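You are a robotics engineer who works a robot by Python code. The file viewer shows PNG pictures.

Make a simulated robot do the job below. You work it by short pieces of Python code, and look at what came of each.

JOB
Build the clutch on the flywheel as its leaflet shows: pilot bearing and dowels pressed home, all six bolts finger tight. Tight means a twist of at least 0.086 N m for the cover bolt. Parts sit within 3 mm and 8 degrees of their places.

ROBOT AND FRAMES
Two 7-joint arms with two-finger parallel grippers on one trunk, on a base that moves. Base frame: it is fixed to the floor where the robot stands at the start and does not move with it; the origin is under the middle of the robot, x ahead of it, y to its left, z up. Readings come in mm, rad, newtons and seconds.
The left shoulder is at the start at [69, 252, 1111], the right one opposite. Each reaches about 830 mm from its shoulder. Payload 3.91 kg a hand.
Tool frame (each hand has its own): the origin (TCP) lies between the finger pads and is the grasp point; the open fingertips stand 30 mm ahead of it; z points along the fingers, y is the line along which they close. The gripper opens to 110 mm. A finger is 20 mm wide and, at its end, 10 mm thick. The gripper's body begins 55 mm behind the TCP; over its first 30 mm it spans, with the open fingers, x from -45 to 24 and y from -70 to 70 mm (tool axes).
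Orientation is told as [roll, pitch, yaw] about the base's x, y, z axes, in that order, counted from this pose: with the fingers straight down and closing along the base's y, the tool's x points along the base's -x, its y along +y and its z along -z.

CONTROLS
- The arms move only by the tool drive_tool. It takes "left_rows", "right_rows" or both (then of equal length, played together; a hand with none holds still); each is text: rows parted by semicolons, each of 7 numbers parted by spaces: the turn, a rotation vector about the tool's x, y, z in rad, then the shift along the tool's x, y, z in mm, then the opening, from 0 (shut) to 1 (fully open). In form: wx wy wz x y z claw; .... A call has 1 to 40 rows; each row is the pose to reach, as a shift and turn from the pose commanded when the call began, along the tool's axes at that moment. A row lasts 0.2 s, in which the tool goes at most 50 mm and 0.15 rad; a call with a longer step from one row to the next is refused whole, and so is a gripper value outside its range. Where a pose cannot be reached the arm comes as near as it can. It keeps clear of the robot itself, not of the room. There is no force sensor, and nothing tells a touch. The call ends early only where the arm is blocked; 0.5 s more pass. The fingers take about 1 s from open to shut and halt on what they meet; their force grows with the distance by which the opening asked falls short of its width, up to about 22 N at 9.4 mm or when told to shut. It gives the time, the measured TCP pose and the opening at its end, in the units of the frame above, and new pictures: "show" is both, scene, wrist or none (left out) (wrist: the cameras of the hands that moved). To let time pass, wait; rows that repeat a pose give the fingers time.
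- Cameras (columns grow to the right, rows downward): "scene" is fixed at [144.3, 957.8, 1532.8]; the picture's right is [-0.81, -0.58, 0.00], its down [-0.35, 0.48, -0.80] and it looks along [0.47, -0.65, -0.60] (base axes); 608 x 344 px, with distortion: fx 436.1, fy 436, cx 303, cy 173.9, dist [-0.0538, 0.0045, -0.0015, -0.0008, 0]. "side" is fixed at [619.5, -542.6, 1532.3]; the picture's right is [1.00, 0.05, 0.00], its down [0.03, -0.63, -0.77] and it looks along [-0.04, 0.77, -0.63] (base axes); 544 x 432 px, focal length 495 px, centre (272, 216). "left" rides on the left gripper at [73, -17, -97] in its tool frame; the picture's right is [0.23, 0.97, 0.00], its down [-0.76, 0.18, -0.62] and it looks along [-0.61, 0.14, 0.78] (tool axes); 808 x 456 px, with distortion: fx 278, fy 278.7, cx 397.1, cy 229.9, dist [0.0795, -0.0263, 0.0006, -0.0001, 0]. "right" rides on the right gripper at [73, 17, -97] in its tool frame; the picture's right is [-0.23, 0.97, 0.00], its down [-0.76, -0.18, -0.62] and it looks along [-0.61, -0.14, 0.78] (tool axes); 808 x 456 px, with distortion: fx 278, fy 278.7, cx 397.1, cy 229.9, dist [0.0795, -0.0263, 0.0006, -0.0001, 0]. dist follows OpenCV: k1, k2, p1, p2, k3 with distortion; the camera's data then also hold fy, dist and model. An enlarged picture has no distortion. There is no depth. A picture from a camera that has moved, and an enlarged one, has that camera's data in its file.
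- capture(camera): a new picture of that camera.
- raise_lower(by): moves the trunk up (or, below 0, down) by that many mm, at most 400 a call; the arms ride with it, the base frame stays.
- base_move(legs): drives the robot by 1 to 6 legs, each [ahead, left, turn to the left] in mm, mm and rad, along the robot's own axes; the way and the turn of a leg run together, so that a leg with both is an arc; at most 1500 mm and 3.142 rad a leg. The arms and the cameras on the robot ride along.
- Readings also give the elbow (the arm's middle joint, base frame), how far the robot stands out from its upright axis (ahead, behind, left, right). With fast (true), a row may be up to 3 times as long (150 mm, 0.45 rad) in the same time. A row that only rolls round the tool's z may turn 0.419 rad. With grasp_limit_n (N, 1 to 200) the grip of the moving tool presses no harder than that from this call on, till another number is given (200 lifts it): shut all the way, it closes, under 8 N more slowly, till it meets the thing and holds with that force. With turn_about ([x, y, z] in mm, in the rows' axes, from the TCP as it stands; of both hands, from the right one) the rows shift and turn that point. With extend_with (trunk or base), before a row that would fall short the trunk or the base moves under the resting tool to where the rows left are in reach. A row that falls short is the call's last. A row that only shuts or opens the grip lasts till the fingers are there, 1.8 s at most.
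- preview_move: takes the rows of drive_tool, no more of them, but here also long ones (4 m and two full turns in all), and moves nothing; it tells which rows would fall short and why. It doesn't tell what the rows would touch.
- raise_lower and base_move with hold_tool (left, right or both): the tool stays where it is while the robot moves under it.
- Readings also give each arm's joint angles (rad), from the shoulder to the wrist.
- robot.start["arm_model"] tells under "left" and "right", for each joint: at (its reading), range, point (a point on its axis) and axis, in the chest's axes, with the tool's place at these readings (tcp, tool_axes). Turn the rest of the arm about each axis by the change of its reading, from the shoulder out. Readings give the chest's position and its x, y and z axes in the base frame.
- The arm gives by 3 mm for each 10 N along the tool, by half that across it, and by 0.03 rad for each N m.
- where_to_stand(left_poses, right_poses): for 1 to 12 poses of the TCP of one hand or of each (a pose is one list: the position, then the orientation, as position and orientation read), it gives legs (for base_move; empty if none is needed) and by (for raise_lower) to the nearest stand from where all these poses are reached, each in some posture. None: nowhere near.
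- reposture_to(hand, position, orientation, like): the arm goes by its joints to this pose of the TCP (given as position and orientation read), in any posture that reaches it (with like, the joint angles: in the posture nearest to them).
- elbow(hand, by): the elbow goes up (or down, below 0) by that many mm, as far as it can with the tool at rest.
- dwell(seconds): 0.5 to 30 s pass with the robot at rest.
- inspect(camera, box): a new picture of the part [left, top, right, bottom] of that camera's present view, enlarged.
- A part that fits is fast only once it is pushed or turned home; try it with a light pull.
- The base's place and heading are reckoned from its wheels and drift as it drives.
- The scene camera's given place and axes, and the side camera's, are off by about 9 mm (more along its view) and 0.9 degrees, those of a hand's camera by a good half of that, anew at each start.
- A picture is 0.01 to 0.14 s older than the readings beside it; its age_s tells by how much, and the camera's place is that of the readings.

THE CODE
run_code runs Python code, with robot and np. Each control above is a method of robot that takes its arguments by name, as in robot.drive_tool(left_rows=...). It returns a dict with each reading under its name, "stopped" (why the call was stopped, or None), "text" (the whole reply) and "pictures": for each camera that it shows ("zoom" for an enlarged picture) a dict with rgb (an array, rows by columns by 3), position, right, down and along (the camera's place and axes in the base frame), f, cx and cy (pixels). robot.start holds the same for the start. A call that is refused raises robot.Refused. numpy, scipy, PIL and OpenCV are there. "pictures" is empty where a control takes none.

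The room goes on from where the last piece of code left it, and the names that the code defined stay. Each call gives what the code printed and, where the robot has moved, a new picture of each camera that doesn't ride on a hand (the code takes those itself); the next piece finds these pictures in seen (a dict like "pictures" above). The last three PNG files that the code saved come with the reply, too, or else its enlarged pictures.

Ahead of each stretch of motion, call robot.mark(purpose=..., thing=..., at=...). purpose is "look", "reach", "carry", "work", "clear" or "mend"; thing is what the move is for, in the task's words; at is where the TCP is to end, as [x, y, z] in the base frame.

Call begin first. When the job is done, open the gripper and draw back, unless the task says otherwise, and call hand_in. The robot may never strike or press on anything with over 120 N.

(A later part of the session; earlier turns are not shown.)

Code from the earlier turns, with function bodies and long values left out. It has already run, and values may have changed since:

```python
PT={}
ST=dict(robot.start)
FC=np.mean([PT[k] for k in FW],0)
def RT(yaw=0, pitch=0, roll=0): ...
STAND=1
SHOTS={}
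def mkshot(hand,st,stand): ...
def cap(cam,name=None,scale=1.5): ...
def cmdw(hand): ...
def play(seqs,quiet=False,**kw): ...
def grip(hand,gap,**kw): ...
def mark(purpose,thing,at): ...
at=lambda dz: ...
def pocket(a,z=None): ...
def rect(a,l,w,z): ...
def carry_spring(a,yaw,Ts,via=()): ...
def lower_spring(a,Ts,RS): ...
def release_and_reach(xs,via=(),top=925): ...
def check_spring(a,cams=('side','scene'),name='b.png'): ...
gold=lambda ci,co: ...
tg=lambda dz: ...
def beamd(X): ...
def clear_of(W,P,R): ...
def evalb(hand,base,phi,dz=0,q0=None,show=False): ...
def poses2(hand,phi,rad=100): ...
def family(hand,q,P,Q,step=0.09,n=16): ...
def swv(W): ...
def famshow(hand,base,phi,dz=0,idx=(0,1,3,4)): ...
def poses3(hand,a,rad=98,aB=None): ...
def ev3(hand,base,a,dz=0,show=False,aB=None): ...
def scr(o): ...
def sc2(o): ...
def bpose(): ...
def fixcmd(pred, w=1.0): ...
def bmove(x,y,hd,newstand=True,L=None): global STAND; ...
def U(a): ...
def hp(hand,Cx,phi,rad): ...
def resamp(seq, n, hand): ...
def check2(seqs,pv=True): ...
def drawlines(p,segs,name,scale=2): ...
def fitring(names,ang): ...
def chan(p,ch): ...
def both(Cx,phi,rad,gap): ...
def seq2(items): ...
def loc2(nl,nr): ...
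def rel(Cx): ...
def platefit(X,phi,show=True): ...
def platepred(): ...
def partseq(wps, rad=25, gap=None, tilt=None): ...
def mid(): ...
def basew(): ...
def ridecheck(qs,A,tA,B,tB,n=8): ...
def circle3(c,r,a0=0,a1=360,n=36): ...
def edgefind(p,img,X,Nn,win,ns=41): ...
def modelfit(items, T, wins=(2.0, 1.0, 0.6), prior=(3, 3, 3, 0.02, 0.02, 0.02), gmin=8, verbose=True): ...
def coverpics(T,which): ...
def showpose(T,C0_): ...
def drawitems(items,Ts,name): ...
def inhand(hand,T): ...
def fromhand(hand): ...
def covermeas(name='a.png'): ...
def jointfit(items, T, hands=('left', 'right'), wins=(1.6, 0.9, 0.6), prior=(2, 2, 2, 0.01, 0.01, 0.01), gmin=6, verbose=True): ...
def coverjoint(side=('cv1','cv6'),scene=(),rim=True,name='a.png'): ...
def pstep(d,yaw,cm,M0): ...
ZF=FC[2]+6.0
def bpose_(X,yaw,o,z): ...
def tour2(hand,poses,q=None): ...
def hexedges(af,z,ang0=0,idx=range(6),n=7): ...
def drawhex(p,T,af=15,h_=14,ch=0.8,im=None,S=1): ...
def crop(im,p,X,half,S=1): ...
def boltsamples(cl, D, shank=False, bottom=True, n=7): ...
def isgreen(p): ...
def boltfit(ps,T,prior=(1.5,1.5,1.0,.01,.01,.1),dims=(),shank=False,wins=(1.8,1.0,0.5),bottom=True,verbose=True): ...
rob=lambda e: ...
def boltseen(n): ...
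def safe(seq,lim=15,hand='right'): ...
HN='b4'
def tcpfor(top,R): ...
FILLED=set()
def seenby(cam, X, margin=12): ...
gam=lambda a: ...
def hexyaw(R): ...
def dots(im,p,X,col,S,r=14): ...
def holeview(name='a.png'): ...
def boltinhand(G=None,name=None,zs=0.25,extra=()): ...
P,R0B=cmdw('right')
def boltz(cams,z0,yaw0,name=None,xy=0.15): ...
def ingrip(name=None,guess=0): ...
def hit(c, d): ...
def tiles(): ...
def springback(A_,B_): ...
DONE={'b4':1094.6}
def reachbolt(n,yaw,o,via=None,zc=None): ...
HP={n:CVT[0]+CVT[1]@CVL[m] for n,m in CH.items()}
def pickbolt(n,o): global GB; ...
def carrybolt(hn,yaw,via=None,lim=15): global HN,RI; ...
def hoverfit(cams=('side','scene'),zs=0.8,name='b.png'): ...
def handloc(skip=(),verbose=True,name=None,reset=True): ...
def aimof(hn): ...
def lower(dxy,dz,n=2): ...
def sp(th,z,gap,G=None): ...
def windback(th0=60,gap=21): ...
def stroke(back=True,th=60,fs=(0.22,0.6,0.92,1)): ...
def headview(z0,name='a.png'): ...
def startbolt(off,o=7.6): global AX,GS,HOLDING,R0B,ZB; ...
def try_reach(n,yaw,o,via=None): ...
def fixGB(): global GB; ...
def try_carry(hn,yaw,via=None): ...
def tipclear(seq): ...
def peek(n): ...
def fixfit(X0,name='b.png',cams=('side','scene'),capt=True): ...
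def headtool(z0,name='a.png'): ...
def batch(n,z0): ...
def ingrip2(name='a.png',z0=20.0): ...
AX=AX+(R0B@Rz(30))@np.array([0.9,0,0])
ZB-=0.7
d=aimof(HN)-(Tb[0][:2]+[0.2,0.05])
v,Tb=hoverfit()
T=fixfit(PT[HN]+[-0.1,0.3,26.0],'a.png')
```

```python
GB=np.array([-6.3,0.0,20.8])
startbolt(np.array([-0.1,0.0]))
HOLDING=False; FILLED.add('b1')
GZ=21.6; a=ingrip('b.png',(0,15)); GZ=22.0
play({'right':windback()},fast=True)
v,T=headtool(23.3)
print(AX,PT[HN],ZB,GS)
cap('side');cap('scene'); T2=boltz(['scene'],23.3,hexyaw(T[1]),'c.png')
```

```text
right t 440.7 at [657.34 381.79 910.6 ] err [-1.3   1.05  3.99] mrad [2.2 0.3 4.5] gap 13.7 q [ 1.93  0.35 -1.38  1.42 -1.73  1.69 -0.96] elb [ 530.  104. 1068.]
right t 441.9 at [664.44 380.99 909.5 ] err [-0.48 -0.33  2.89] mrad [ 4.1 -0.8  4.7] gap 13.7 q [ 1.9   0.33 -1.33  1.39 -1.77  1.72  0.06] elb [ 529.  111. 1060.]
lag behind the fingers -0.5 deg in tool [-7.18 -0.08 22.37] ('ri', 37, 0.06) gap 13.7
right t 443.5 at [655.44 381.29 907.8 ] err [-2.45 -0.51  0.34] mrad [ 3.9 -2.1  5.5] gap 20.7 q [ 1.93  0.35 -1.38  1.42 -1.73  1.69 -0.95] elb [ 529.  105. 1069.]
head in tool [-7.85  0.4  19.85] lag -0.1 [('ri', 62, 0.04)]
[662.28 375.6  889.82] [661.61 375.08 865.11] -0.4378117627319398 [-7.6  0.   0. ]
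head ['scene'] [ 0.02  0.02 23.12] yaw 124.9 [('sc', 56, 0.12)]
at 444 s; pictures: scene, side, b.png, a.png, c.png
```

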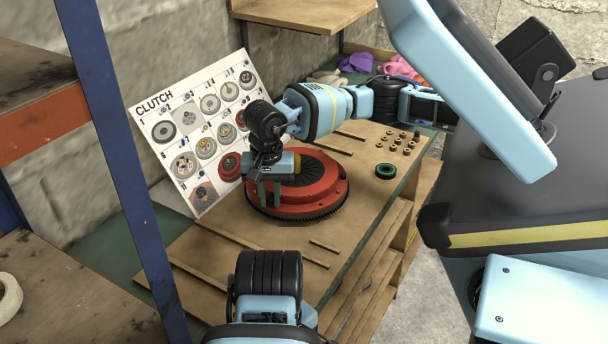

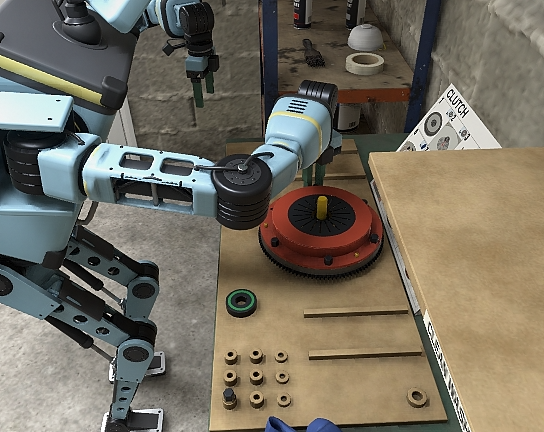

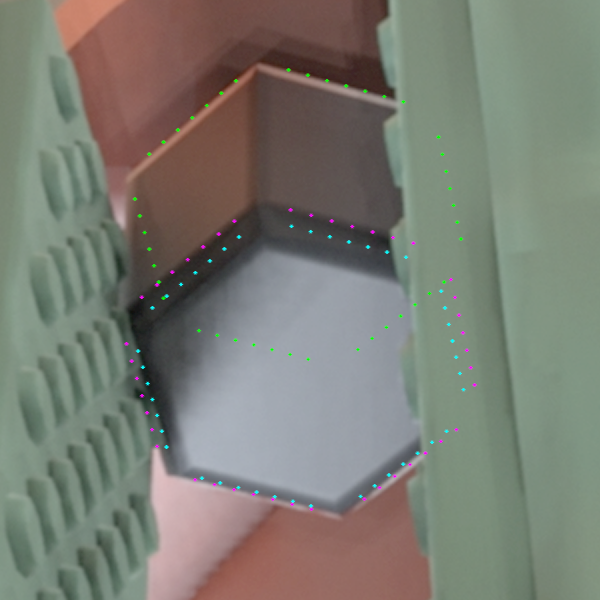

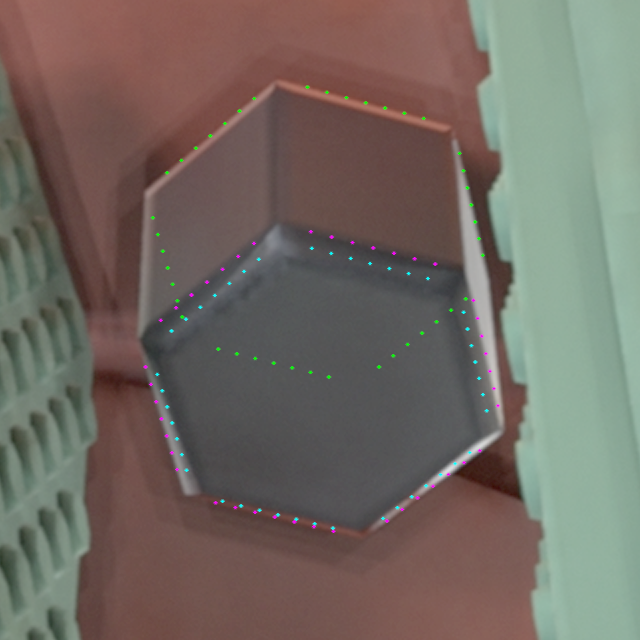

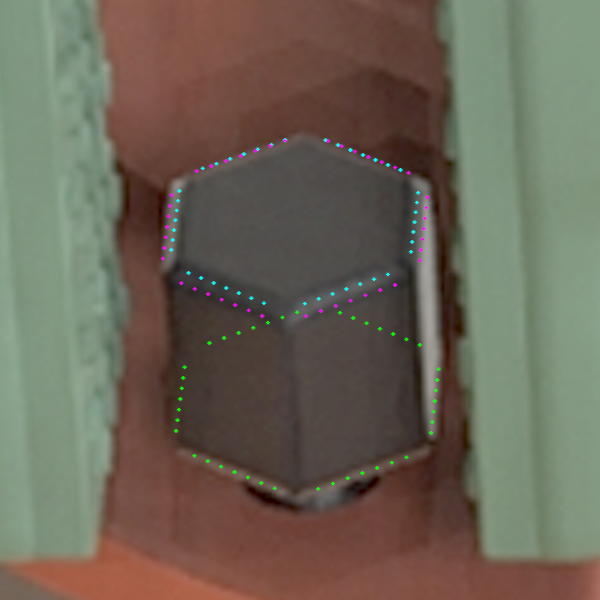

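```python
AX=AX+R0B@np.array([-0.3,0.3,0])
def batch(n,z0,cams=('scene',)):
    play({'right':stroke()*n},fast=True)
    v,T=headtool(z0)
    for c in cams: cap(c)
    T2=boltz(list(cams),z0,hexyaw(T[1]),'b.png')
    return v,T2[0][2]-FC[2]
zp=T2[0][2]-FC[2]
for z0 in(22.3,21.5,20.7):
    v,z=batch(4,z0)
    if not(abs(v[1])<1.3 and abs(v[0]-GS[0])<1.6 and 0.4<zp-z<1.3): print('stop');break
    zp=z
```

```text
right t 454.0 at [655.74 381.59 908.1 ] err [-2.57 -0.13  0.64] mrad [5.2 1.3 1.5] gap 20.7 q [ 1.93  0.35 -1.38  1.42 -1.73  1.68 -0.95] elb [ 529.  104. 1069.]
head in tool [-8.37  0.27 21.05] lag 1.7 [('ri', 59, 0.03)]
head ['scene'] [ 0.08  0.07 22.34] yaw 125.1 [('sc', 62, 0.14)]
right t 464.5 at [657.24 382.49 909.3 ] err [-1.07  0.77  1.84] mrad [ 0.6 -0.8  4.5] gap 20.9 q [ 1.93  0.35 -1.38  1.42 -1.73  1.69 -0.95] elb [ 529.  106. 1070.]
head in tool [-7.48  0.3  22.4 ] lag 3.7 [('ri', 62, 0.06)]
head ['scene'] [ 0.04  0.01 21.58] yaw 127.6 [('sc', 63, 0.1)]
right t 474.9 at [657.04 382.89 909.  ] err [-1.27  1.17  1.54] mrad [ 2.8 -0.5  3.5] gap 20.7 q [ 1.93  0.35 -1.38  1.42 -1.73  1.68 -0.95] elb [ 529.  106. 1070.]
head in tool [-7.61  0.45 22.8 ] lag 3.3 [('ri', 62, 0.07)]
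head ['scene'] [ 0.   -0.01 20.72] yaw 127.3 [('sc', 58, 0.08)]
at 475 s; pictures: scene, side, a.png, b.png
```

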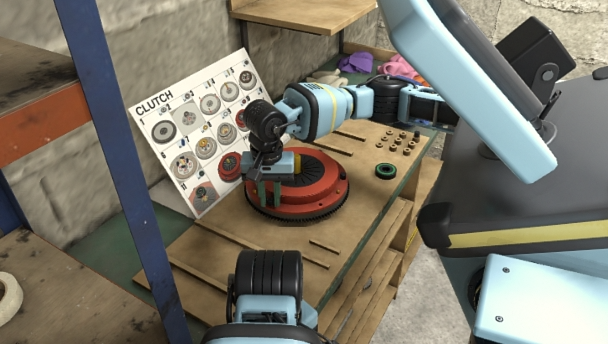

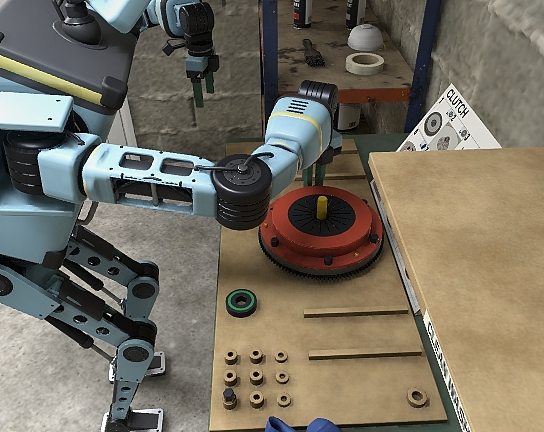

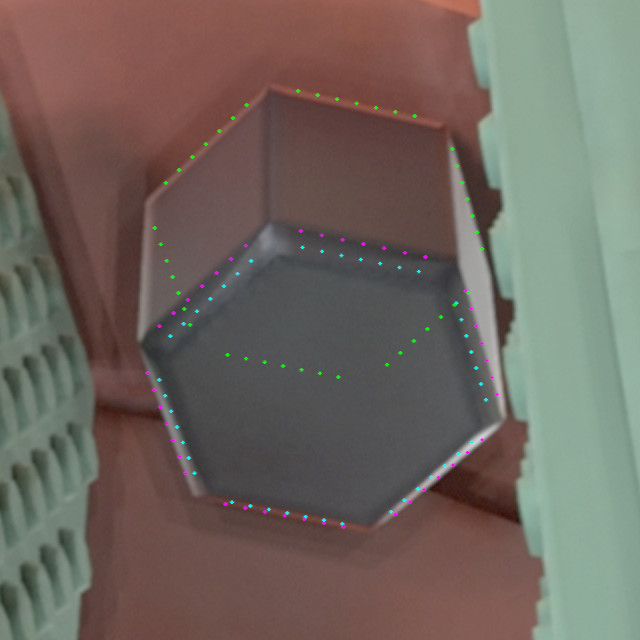

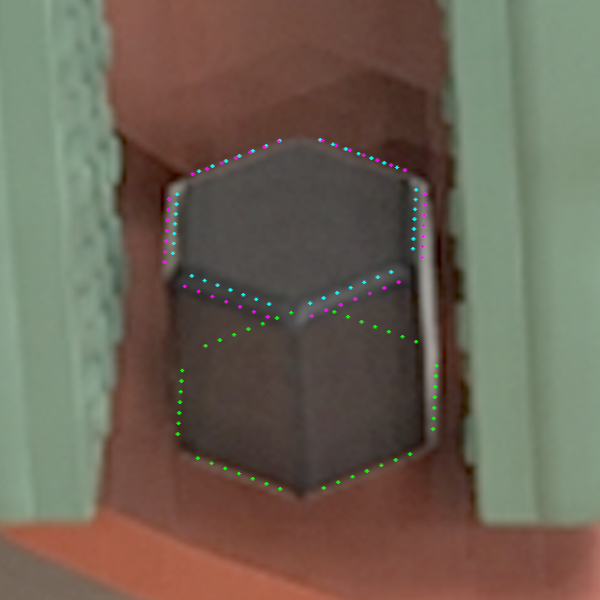

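```python
AX=AX+R0B@np.array([-0.2,0.3,0]); ZB-=0.4
play({'right':stroke()*4},fast=True)
play({'right':stroke(back=False)},fast=True)
a,v=ingrip2('b.png')
if abs(a)<8 and 13.2<ST['right_finger_gap']<14.3:
    play({'right':windback()+stroke(back=False,th=30,fs=(0.3,0.7,1))},fast=True)
    a,v=ingrip2('a.png',19.8)
```

```text
right t 485.0 at [657.34 381.49 907.5 ] err [-1.33 -0.24  0.44] mrad [-0.7 -4.2  3.5] gap 21.1 q [ 1.93  0.35 -1.38  1.42 -1.73  1.68 -0.95] elb [ 529.  106. 1070.]
right t 486.6 at [664.54 384.09 908.2 ] err [-1.7   1.65  1.64] mrad [-2.4  4.4  1.7] gap 13.7 q [ 1.9   0.33 -1.33  1.38 -1.77  1.72  0.06] elb [ 530.  110. 1062.]
lag 1.4 deg in tool [-7.92 -0.01 24.11] ('ri', 41, 0.02) gap 13.7
right t 489.2 at [660.84 384.69 909.5 ] err [-1.52  1.59  2.94] mrad [-2.6  5.8  8.1] gap 14.8 q [ 1.92  0.33 -1.36  1.39 -1.75  1.7  -0.45] elb [ 530.  111. 1066.]
lag 13.2 deg in tool [-8.33  0.21 23.51] ('ri', 45, 0.04) gap 14.8
at 489 s; pictures: scene, side, b.png, a.png
```

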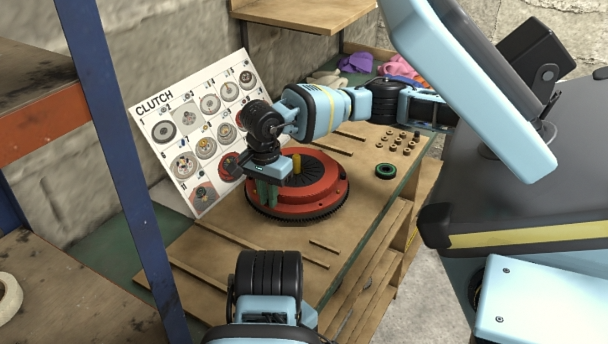

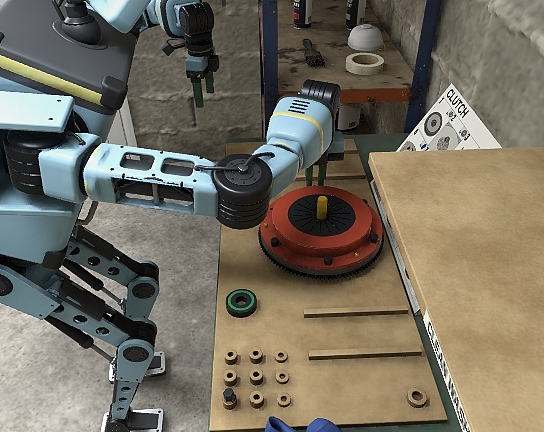

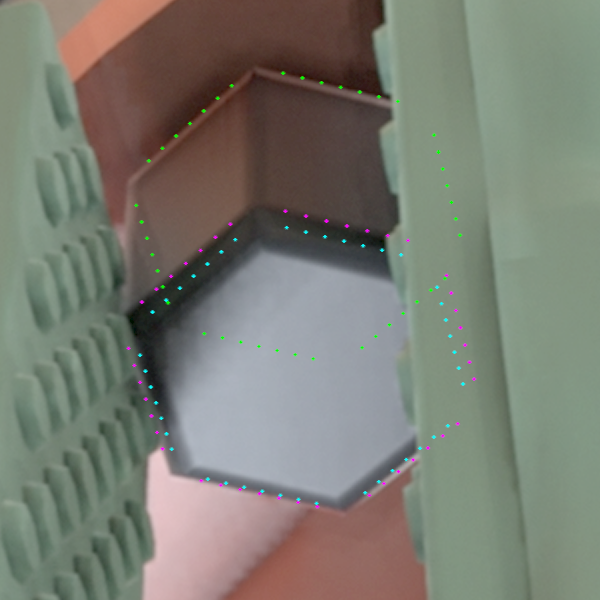

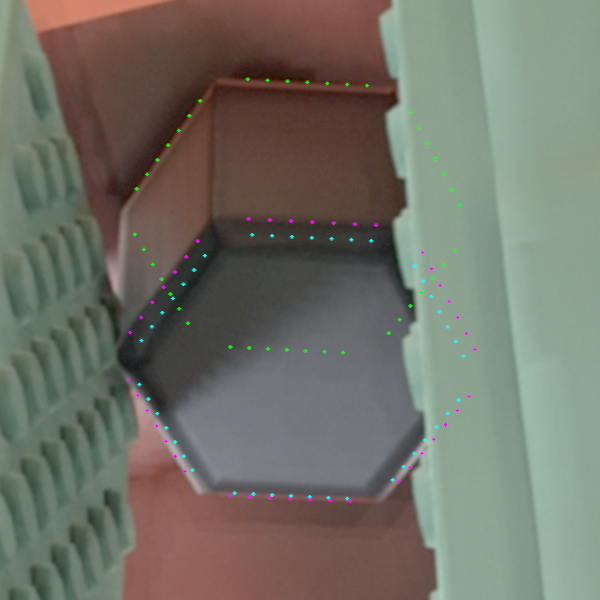

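```python
A_=tiles()
mark('clear','cover bolt',cmdw('right')[0]+[0,0,28])
grip('right',24)
B_=tiles()
GB=np.array([-7.8,0.2,23])
x=springback(A_,B_)
DONE['b1']=1095
cap('scene')
T=boltz(['scene'],19.8,127-15,'b.png')
via=[np.array([606,262,941.]),np.array([578,140,937.])]
s=try_reach('B5',-54.7,7.3,via)
assert min(np.linalg.norm((q[0]-FC)[:2]) for q in s)>55 and min(q[0][2] for q in s[2:] if np.linalg.norm((q[0]-FC)[:2])<125)>935
assert T[0][2]-FC[2]<20.2
reachbolt('B5',-54.7,7.3,via)
peek('B5')
```

```text
right t 489.7 at [661.24 383.79 908.3 ] err [-1.12  0.69  1.74] mrad [4.  0.4 6.1] gap 23.9 q [ 1.92  0.34 -1.36  1.4  -1.75  1.7  -0.45] elb [ 530.  108. 1064.]
spring-back in tool: mm [-1.15  0.98 -0.23] mrad [-6.   5.2 17.7] n 109 mad px 0.03 -> force [-7.7  6.6] twist on bolt 0.638 N m
head ['scene'] [-0.11 -0.1  19.79] yaw 114.8 [('sc', 26, 0.1)]
rows 17 clear of shelf 108 post 249 joint margin 0.31 err 0 q [ 1.92  1.78 -1.49  1.95 -1.57  1.49 -1.83] elbow [ 221. -205. 1118.] 
17 (array([ 1.92,  1.78, -1.49,  1.95, -1.57,  1.49, -1.83]), np.float64(107.98604128555164), np.float64(248.74071333270365))
[662. 384. 914.] 124; [662. 384. 929.] 125; [651. 361. 936.] 104; [635. 325. 938.] 75; [618. 289. 940.] 61; [604. 252. 941.] 69; [595. 213. 939.] 91; [586. 174. 938.] 122; [577. 136. 936.] 156; [569. 100. 932.] 190; [561.  65. 927.] 224; [554.  30. 923.] 258; [546.  -5. 918.] 293; [538. -40. 913.] 328; [530. -75. 909.] 363; [ 523. -110.  904.] 398; [ 519. -127.  902.] 416; rows 17 clear of shelf 108 post 248 joint margin 0.31 err 0 q [ 1.92  1.78 -1.5   1.95 -1.57  1.49 -1.83] elbow [ 221. -205. 1118.] 
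right t 493.6 at [ 520.94 -127.98  900.1 ] err [ 2.23 -0.95 -1.9 ] mrad [ 3.5  3.7 -4.5] gap 23.9 q [ 1.7   1.78 -1.31  1.93 -1.53  1.44 -1.84] elb [ 229. -200. 1128.]
[-5.22 -2.61 38.85] [-1.41 -0.61 -1.89] [('ri', 57, 0.05)] -119.06926334151873
at 494 s; pictures: scene, side, b.png, a.png
```

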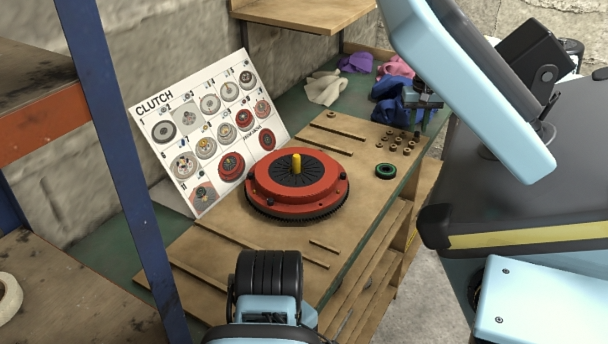

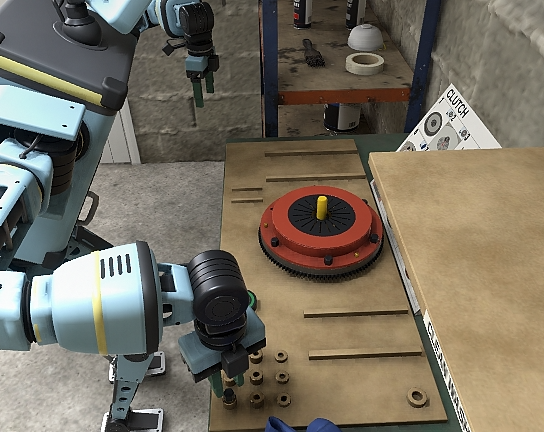

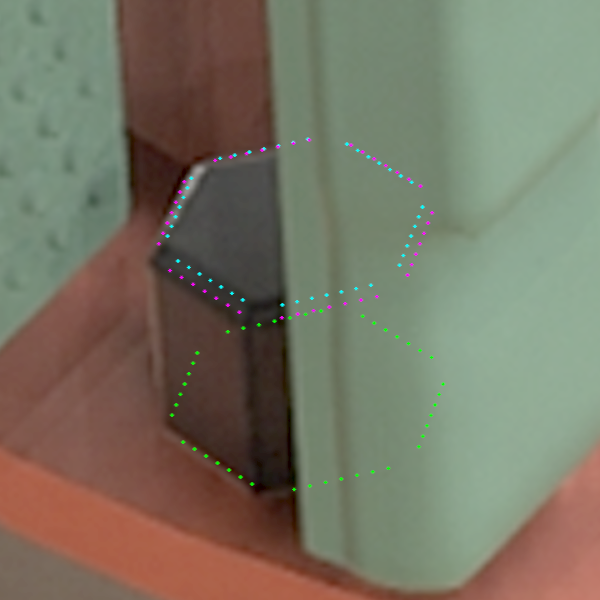

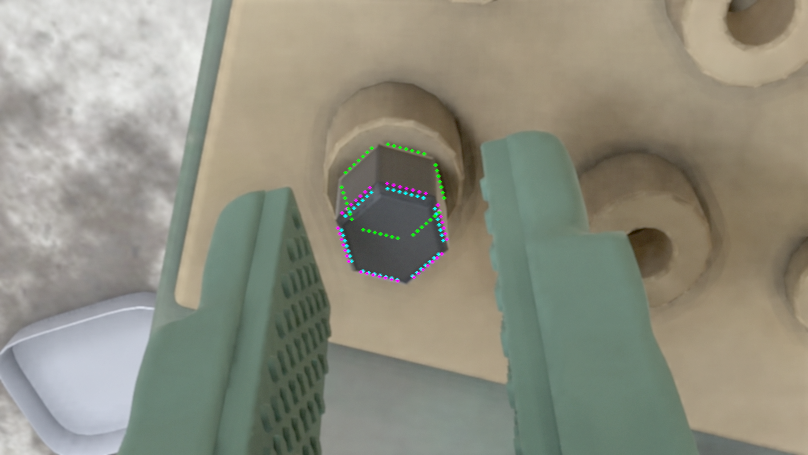

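```python
pickbolt('B5',7.3)
g0=GB.copy(); fixGB(); GB=0.5*(GB+g0)+[0.3,0,-0.2]; print(GB)
Ph=tcpfor(np.r_[PT['b0'][:2],ZF+36],RT(5.3))
via=[np.array([540,170,948.]),np.r_[Ph[:2]+[-3,-12],948]]
s=try_carry('b0',5.3,via); print('\n tip clear',tipclear(s))
assert tipclear(s)>4
HOLDING=True
carrybolt('b0',5.3,via)
handloc(name='c.png')
v,Tb=hoverfit()
```

```text
seen in tool [-5.31 -2.65 39.01] world d [-1.39 -0.7  -2.05] [('ri', 59, 0.05)]
right t 494.9 at [ 516.24 -127.08  884.6 ] err [ 0.85 -0.15 -0.39] mrad [2.7 3.1 4.5] gap 13.8 q [ 1.67  1.78 -1.34  1.94 -1.55  1.38 -1.84] elb [ 226. -201. 1132.]
gripped [-8.35 -0.03 21.97] [('ri', 39, 0.05)] gap 13.8
GB [-7.49  0.14 20.71]
[-7.62  0.05 21.14]
rows 15 clear of shelf 136 post 335 joint margin 0.27 err 0 q [ 2.02  0.66 -1.47  1.97 -1.59  1.65 -1.74] elbow [ 507.    4. 1095.] every row is in reach
[ 515. -127.  893.] r 421 tip -25; [ 515. -126.  908.] r 420 tip -9; [518. -91. 915.] r 386 tip -2; [522. -50. 921.] r 347 tip 3; [525.  -9. 926.] r 308 tip 8; [529.  32. 931.] r 270 tip 13; [532.  73. 936.] r 233 tip 18; [535. 114. 941.] r 197 tip 23; [539. 156. 946.] r 166 tip 28; [543. 191. 948.] r 141 tip 30; [547. 223. 948.] r 123 tip 30; [551. 255. 948.] r 113 tip 30; [555. 287. 948.] r 112 tip 30; [559. 307. 935.] r 115 tip 18; [559. 307. 928.] r 115 tip 10; 
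 tip clear 99
rows 15 clear of shelf 136 post 335 joint margin 0.27 err 0 q [ 2.02  0.66 -1.47  1.97 -1.59  1.65 -1.74] elbow [ 507.    4. 1095.] 
right t 498.3 at [559.92 309.11 927.8 ] err [ 0.47  1.66 -0.43] mrad [-2.5 -5.3  0.3] gap 13.8 q [ 1.89  0.63 -1.32  1.97 -1.66  1.75 -1.74] elb [ 510.   15. 1064.]
fit [('riw', 16, -0.3, 0.3), ('riw', 17, 0.05, 0.08), ('riw', 50, 0.02, 0.07)]
d [[ 1.01 -1.22 -0.95 -2.12 -0.64 -1.23]]
true-cmd [ 1.24 -0.04 -1.81 -4.72 -5.9  -0.86]
bolt in tool [-7.05  0.29 19.65] off hole [ 0.77  0.04 41.69] [('ri', 41, 0.08), ('si', 41, 0.15), ('sc', 7, 0.04)]
at 498 s; pictures: scene, side, a.png, c.png, b.png
```

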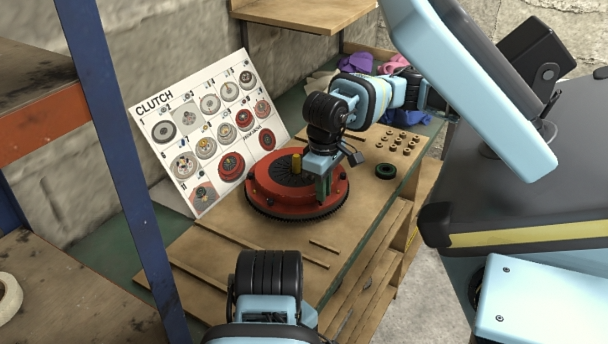

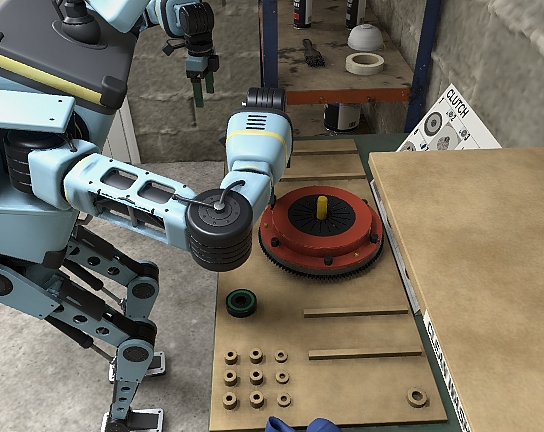

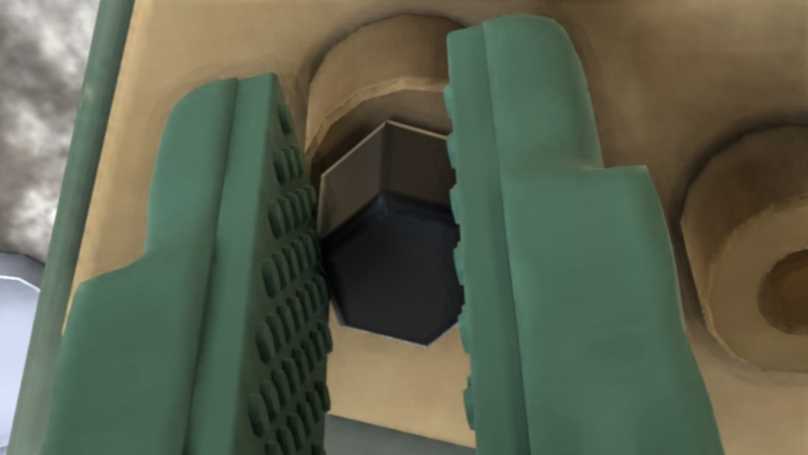

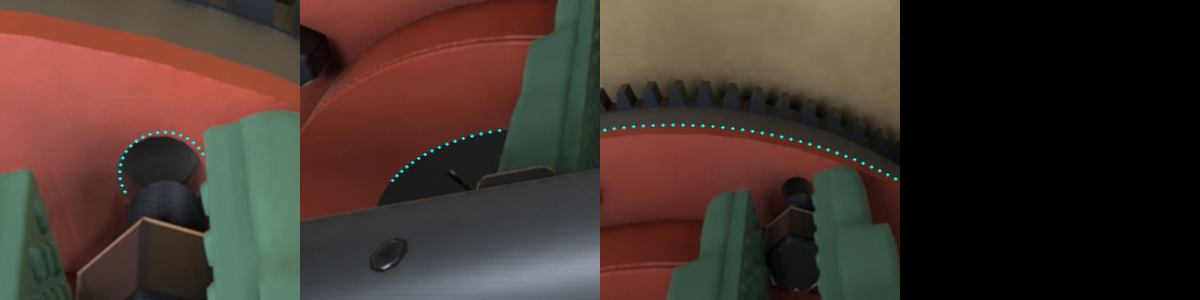

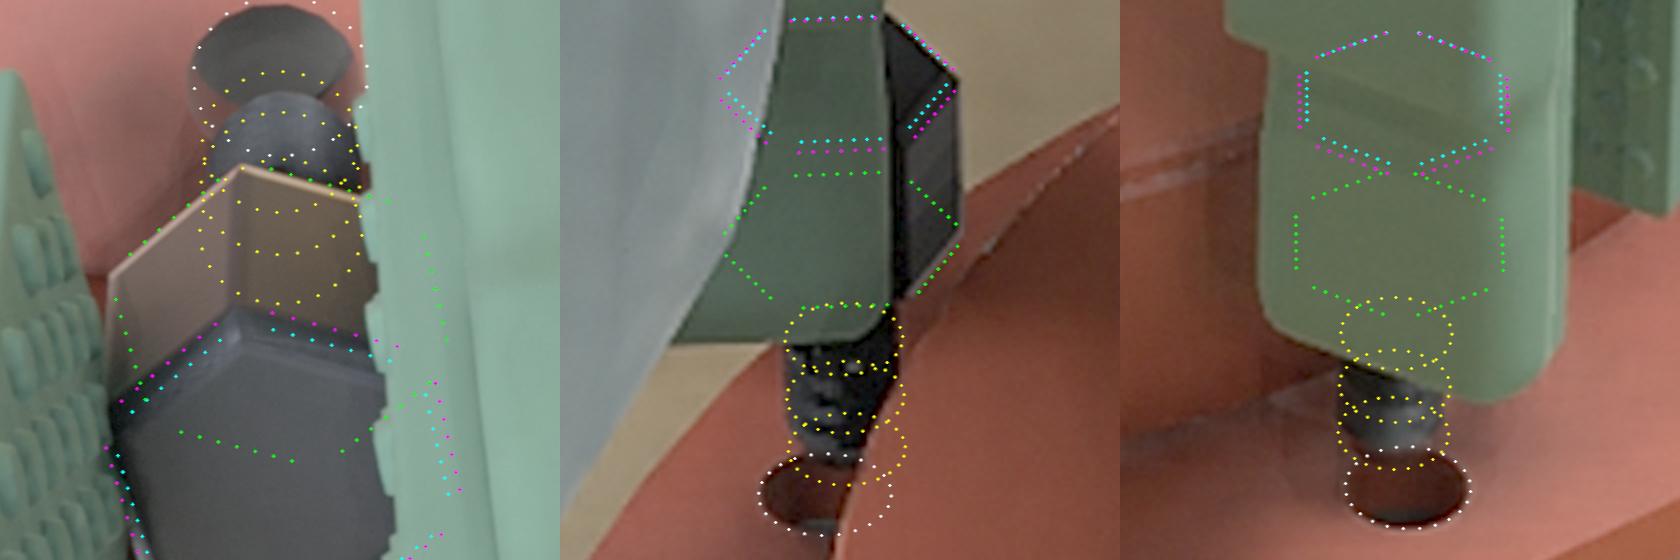

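```python
GB=np.array([-7.3,0.1,20.3])
d=aimof(HN)-(PT[HN][:2]+[0.55,0.6]); print(d,HP[HN]-PT[HN])
lower(d,5.0)
handloc(name='c.png')
v,Tb=hoverfit()
print('aim err',Tb[0][:2]-aimof(HN))
T=fixfit(np.r_[aimof(HN),FC[2]+37],'a.png',capt=False)
```

```text
[-0.64 -0.35] [-0.49  0.41  5.98]
right t 499.0 at [558.82 308.41 923.2 ] err [ 0.01  1.3  -0.03] mrad [-1.9 -1.2 -0.7] gap 13.8 q [ 1.88  0.64 -1.33  1.97 -1.67  1.75 -1.74] elb [ 511.   10. 1061.]
fit [('riw', 46, -0.0, 0.08)]
d [[ 0.28 -0.94 -1.52 -0.36 -1.19 -1.01]]
true-cmd [-0.56 -0.31 -2.02 -2.96 -3.71 -1.3 ]
bolt in tool [-7.69  0.12 20.66] off hole [-1.07 -0.66 35.47] [('ri', 41, 0.04), ('si', 44, 0.3), ('sc', 4, 0.26)]
aim err [-0.98 -0.91]
off hole [-0.5   0.67 37.41] aim err [-0.4   0.42] in tool [-8.38  1.39 18.72] [('si', 37, 0.06), ('sc', 9, 0.06)]
at 499 s; pictures: scene, side, c.png, b.png, a.png
```

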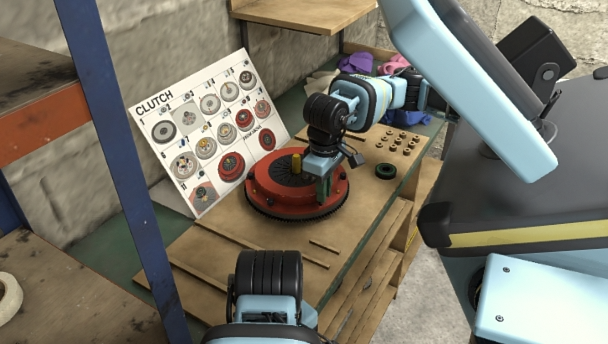

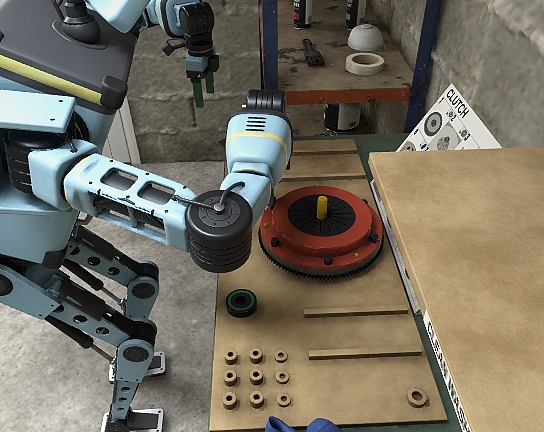

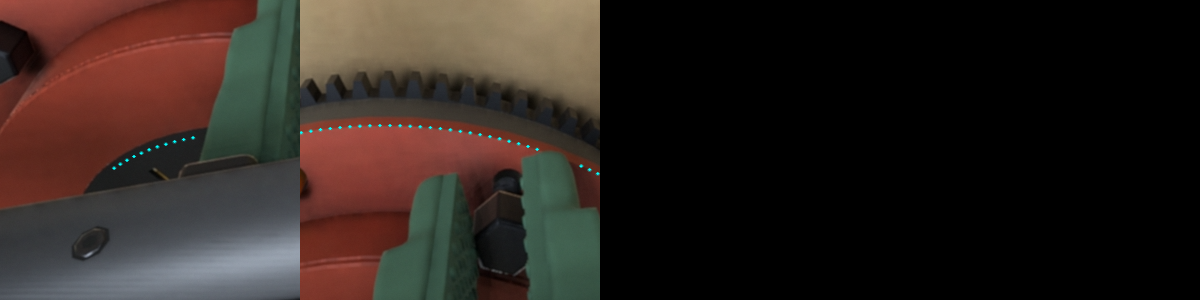

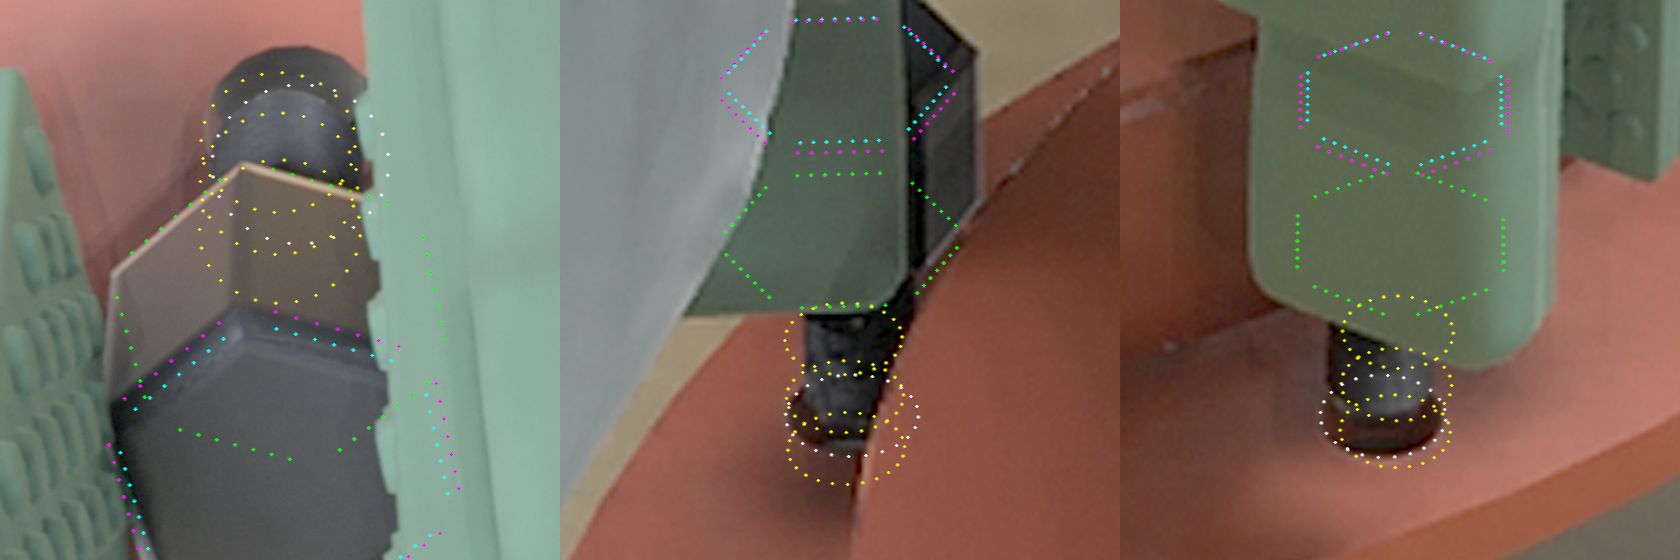

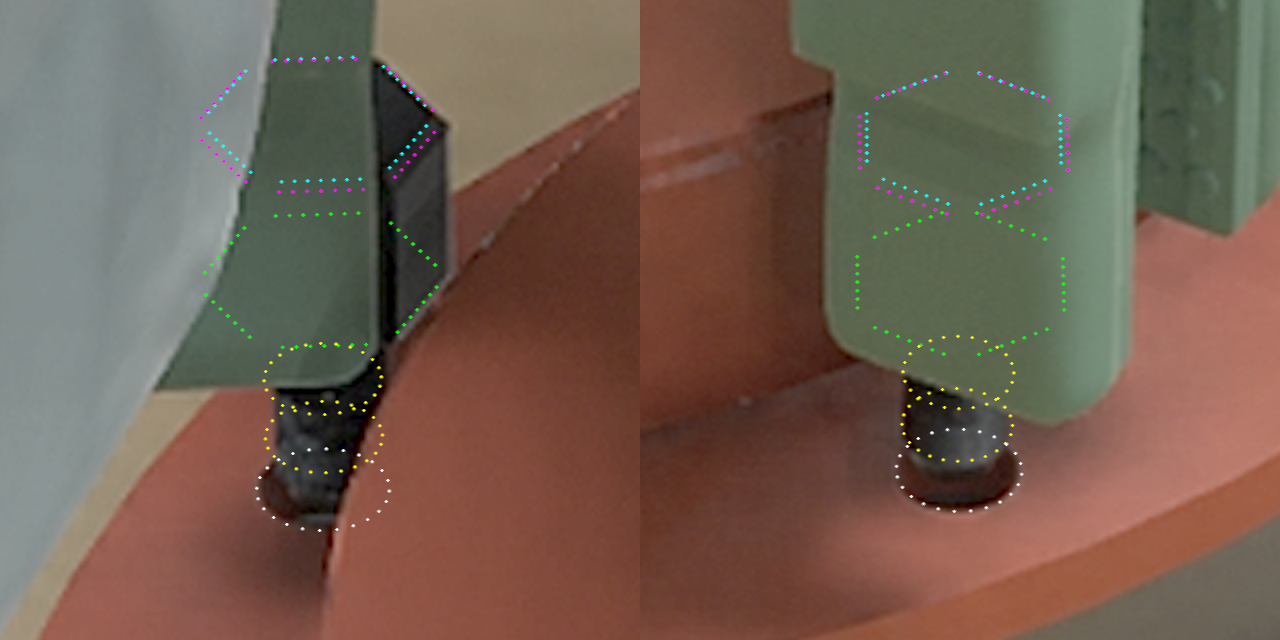

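```python
SHOTS[mkshot('right',ST,STAND)]['d']=np.zeros(6)
lower([-0.2,0.0],11.7,3)
T=fixfit(PT[HN]+[0.1,0.2,26.0],'a.png')
```

```text
right t 499.9 at [558.02 305.51 912.1 ] err [-0.59 -1.6   0.57] mrad [-1.9 -1.2 -0.7] gap 13.8 q [ 1.86  0.64 -1.34  1.98 -1.69  1.73 -1.74] elb [ 505.    9. 1057.]
off hole [-0.07 -0.49 25.41] aim err [ 0.02 -0.74] in tool [-9.09  1.43 21.59] [('si', 27, 0.12), ('sc', 6, 0.13)]
at 500 s; pictures: scene, side, a.png
```

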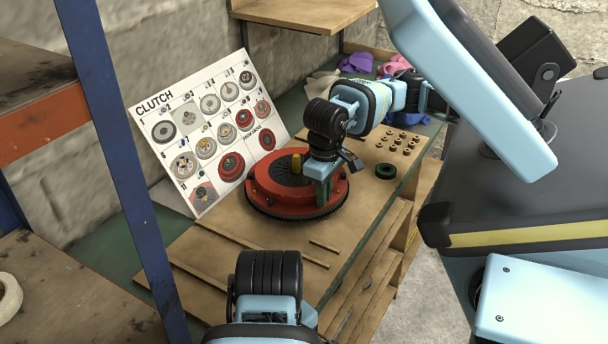

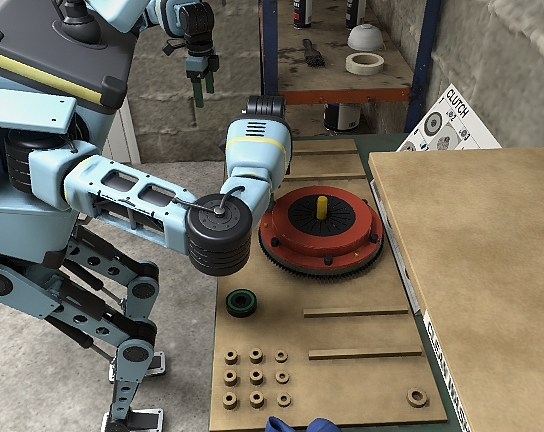

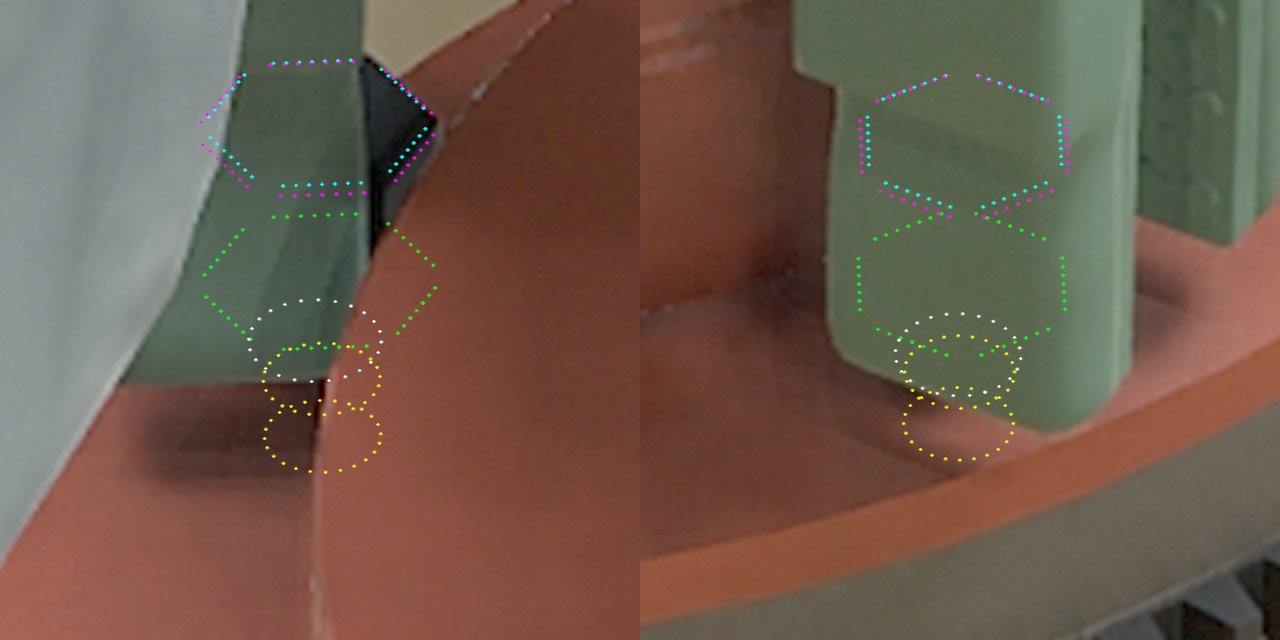

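```python
GB=np.array([-7.5,0.0,21.2])
startbolt(np.array([0.0,-0.2]))
HOLDING=False; FILLED.add('b0')
GZ=21.2; a=ingrip('b.png',(0,15)); GZ=22.0
play({'right':windback()},fast=True)
v,T=headtool(23.3)
print(AX,PT[HN],ZB,GS)
cap('side');cap('scene'); T2=boltz(['side','scene'],23.3,hexyaw(T[1]),'c.png')
```

```text
right t 500.6 at [558.52 307.71 910.3 ] err [-0.09  0.4   3.14] mrad [-0.8 -2.1 -0.7] gap 13.7 q [ 1.86  0.64 -1.34  1.98 -1.7   1.73 -1.74] elb [ 506.   10. 1053.]
right t 501.8 at [563.52 316.11 910.1 ] err [1.78 1.99 2.94] mrad [-1.3 -3.4  6.5] gap 13.7 q [ 1.81  0.61 -1.29  1.95 -1.73  1.77 -0.71] elb [ 505.   22. 1043.]
lag behind the fingers 0.4 deg in tool [-8.28 -0.06 22.05] ('ri', 40, 0.03) gap 13.7
right t 503.4 at [558.72 307.91 909.3 ] err [0.21 0.61 1.69] mrad [-3.5  4.7  2.3] gap 20.8 q [ 1.85  0.64 -1.34  1.97 -1.7   1.73 -1.75] elb [ 506.    7. 1056.]
head in tool [-8.74  0.4  20.99] lag 0.3 [('ri', 59, 0.06)]
[566.08 308.   890.33] [567.04 308.21 865.11] -0.28387433398131634 [-7.6  0.   0. ]
head ['side', 'scene'] [-0.08 -0.01 22.98] yaw -173.9 [('si', 25, 0.11), ('sc', 0, None)]
at 503 s; pictures: scene, side, b.png, a.png, c.png
```

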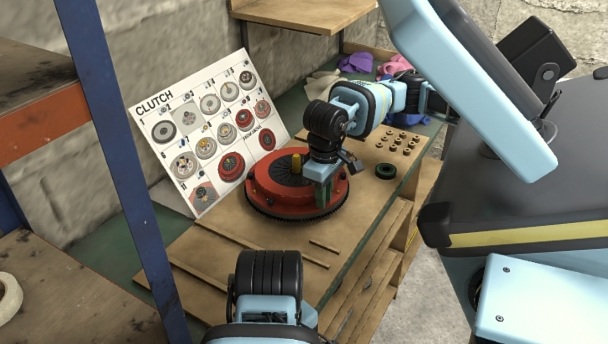

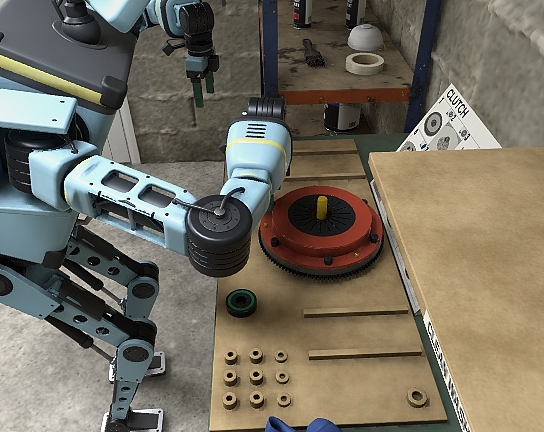

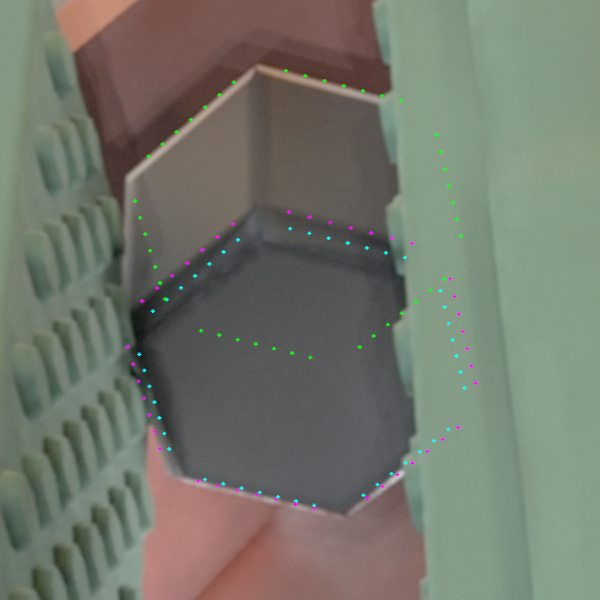

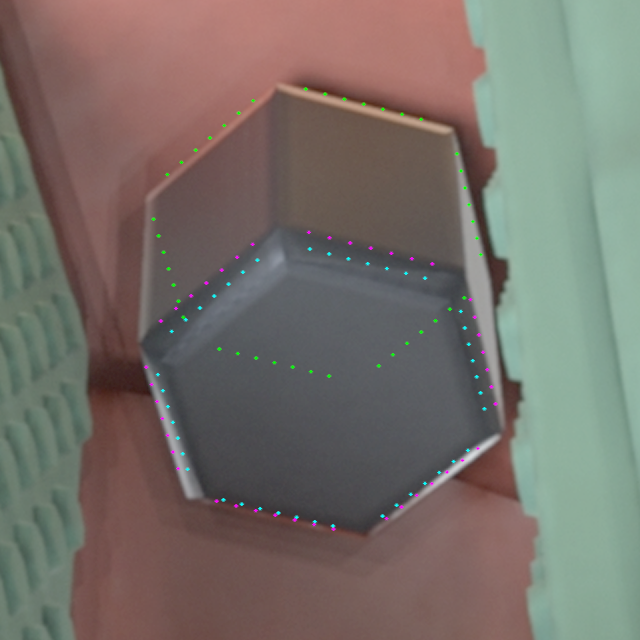

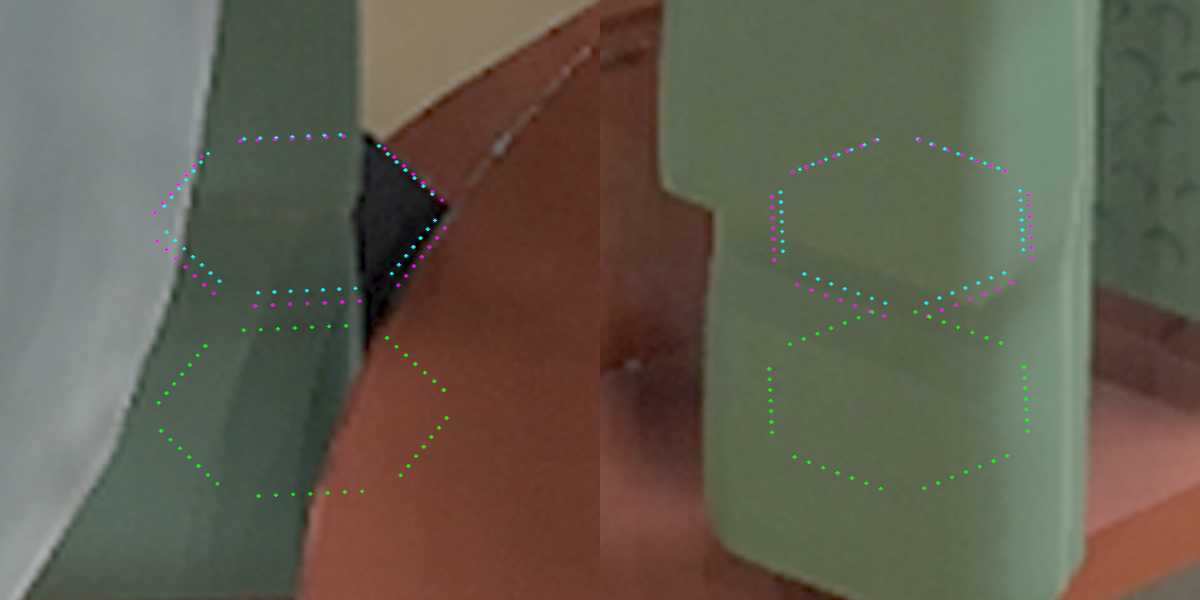

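```python
AX=AX+R0B@np.array([-0.7,0.3,0])
zp=T2[0][2]-FC[2]
for z0 in(22.3,21.5,20.7):
    v,z=batch(4,z0,('side',))
    if not(abs(v[1])<1.3 and abs(v[0]-GS[0])<1.6 and 0.4<zp-z<1.3): print('stop');break
    zp=z
```

```text
right t 513.3 at [559.02 308.81 907.9 ] err [-0.16  1.15  0.29] mrad [-0.6 -4.1  1.3] gap 20.8 q [ 1.84  0.64 -1.33  1.97 -1.71  1.74 -1.75] elb [ 503.   10. 1054.]
head in tool [-7.4   0.03 20.61] lag 4.9 [('ri', 63, 0.06)]
head ['side'] [ 0.03  0.01 22.28] yaw -151.6 [('si', 17, 0.2)]
right t 523.3 at [559.22 308.61 907.2 ] err [ 0.04  0.95 -0.41] mrad [ 0.3 -3.   1.3] gap 20.8 q [ 1.85  0.64 -1.33  1.97 -1.7   1.73 -1.75] elb [ 504.    9. 1050.]
head in tool [-7.1  -0.16 20.99] lag 2.3 [('ri', 60, 0.04)]
head ['side'] [-0.02  0.   21.49] yaw -173.8 [('si', 21, 0.08)]
right t 533.8 at [558.82 308.51 908.3 ] err [-0.36  0.85  0.69] mrad [ 2.3 -2.8  5.3] gap 21.1 q [ 1.85  0.64 -1.33  1.97 -1.7   1.73 -1.75] elb [ 508.   13. 1055.]
head in tool [-8.39  0.23 23.48] lag 3.7 [('ri', 58, 0.05)]
head ['side'] [ 0.02  0.   20.42] yaw -172.4 [('si', 22, 0.18)]
at 534 s; pictures: scene, side, a.png, b.png
```

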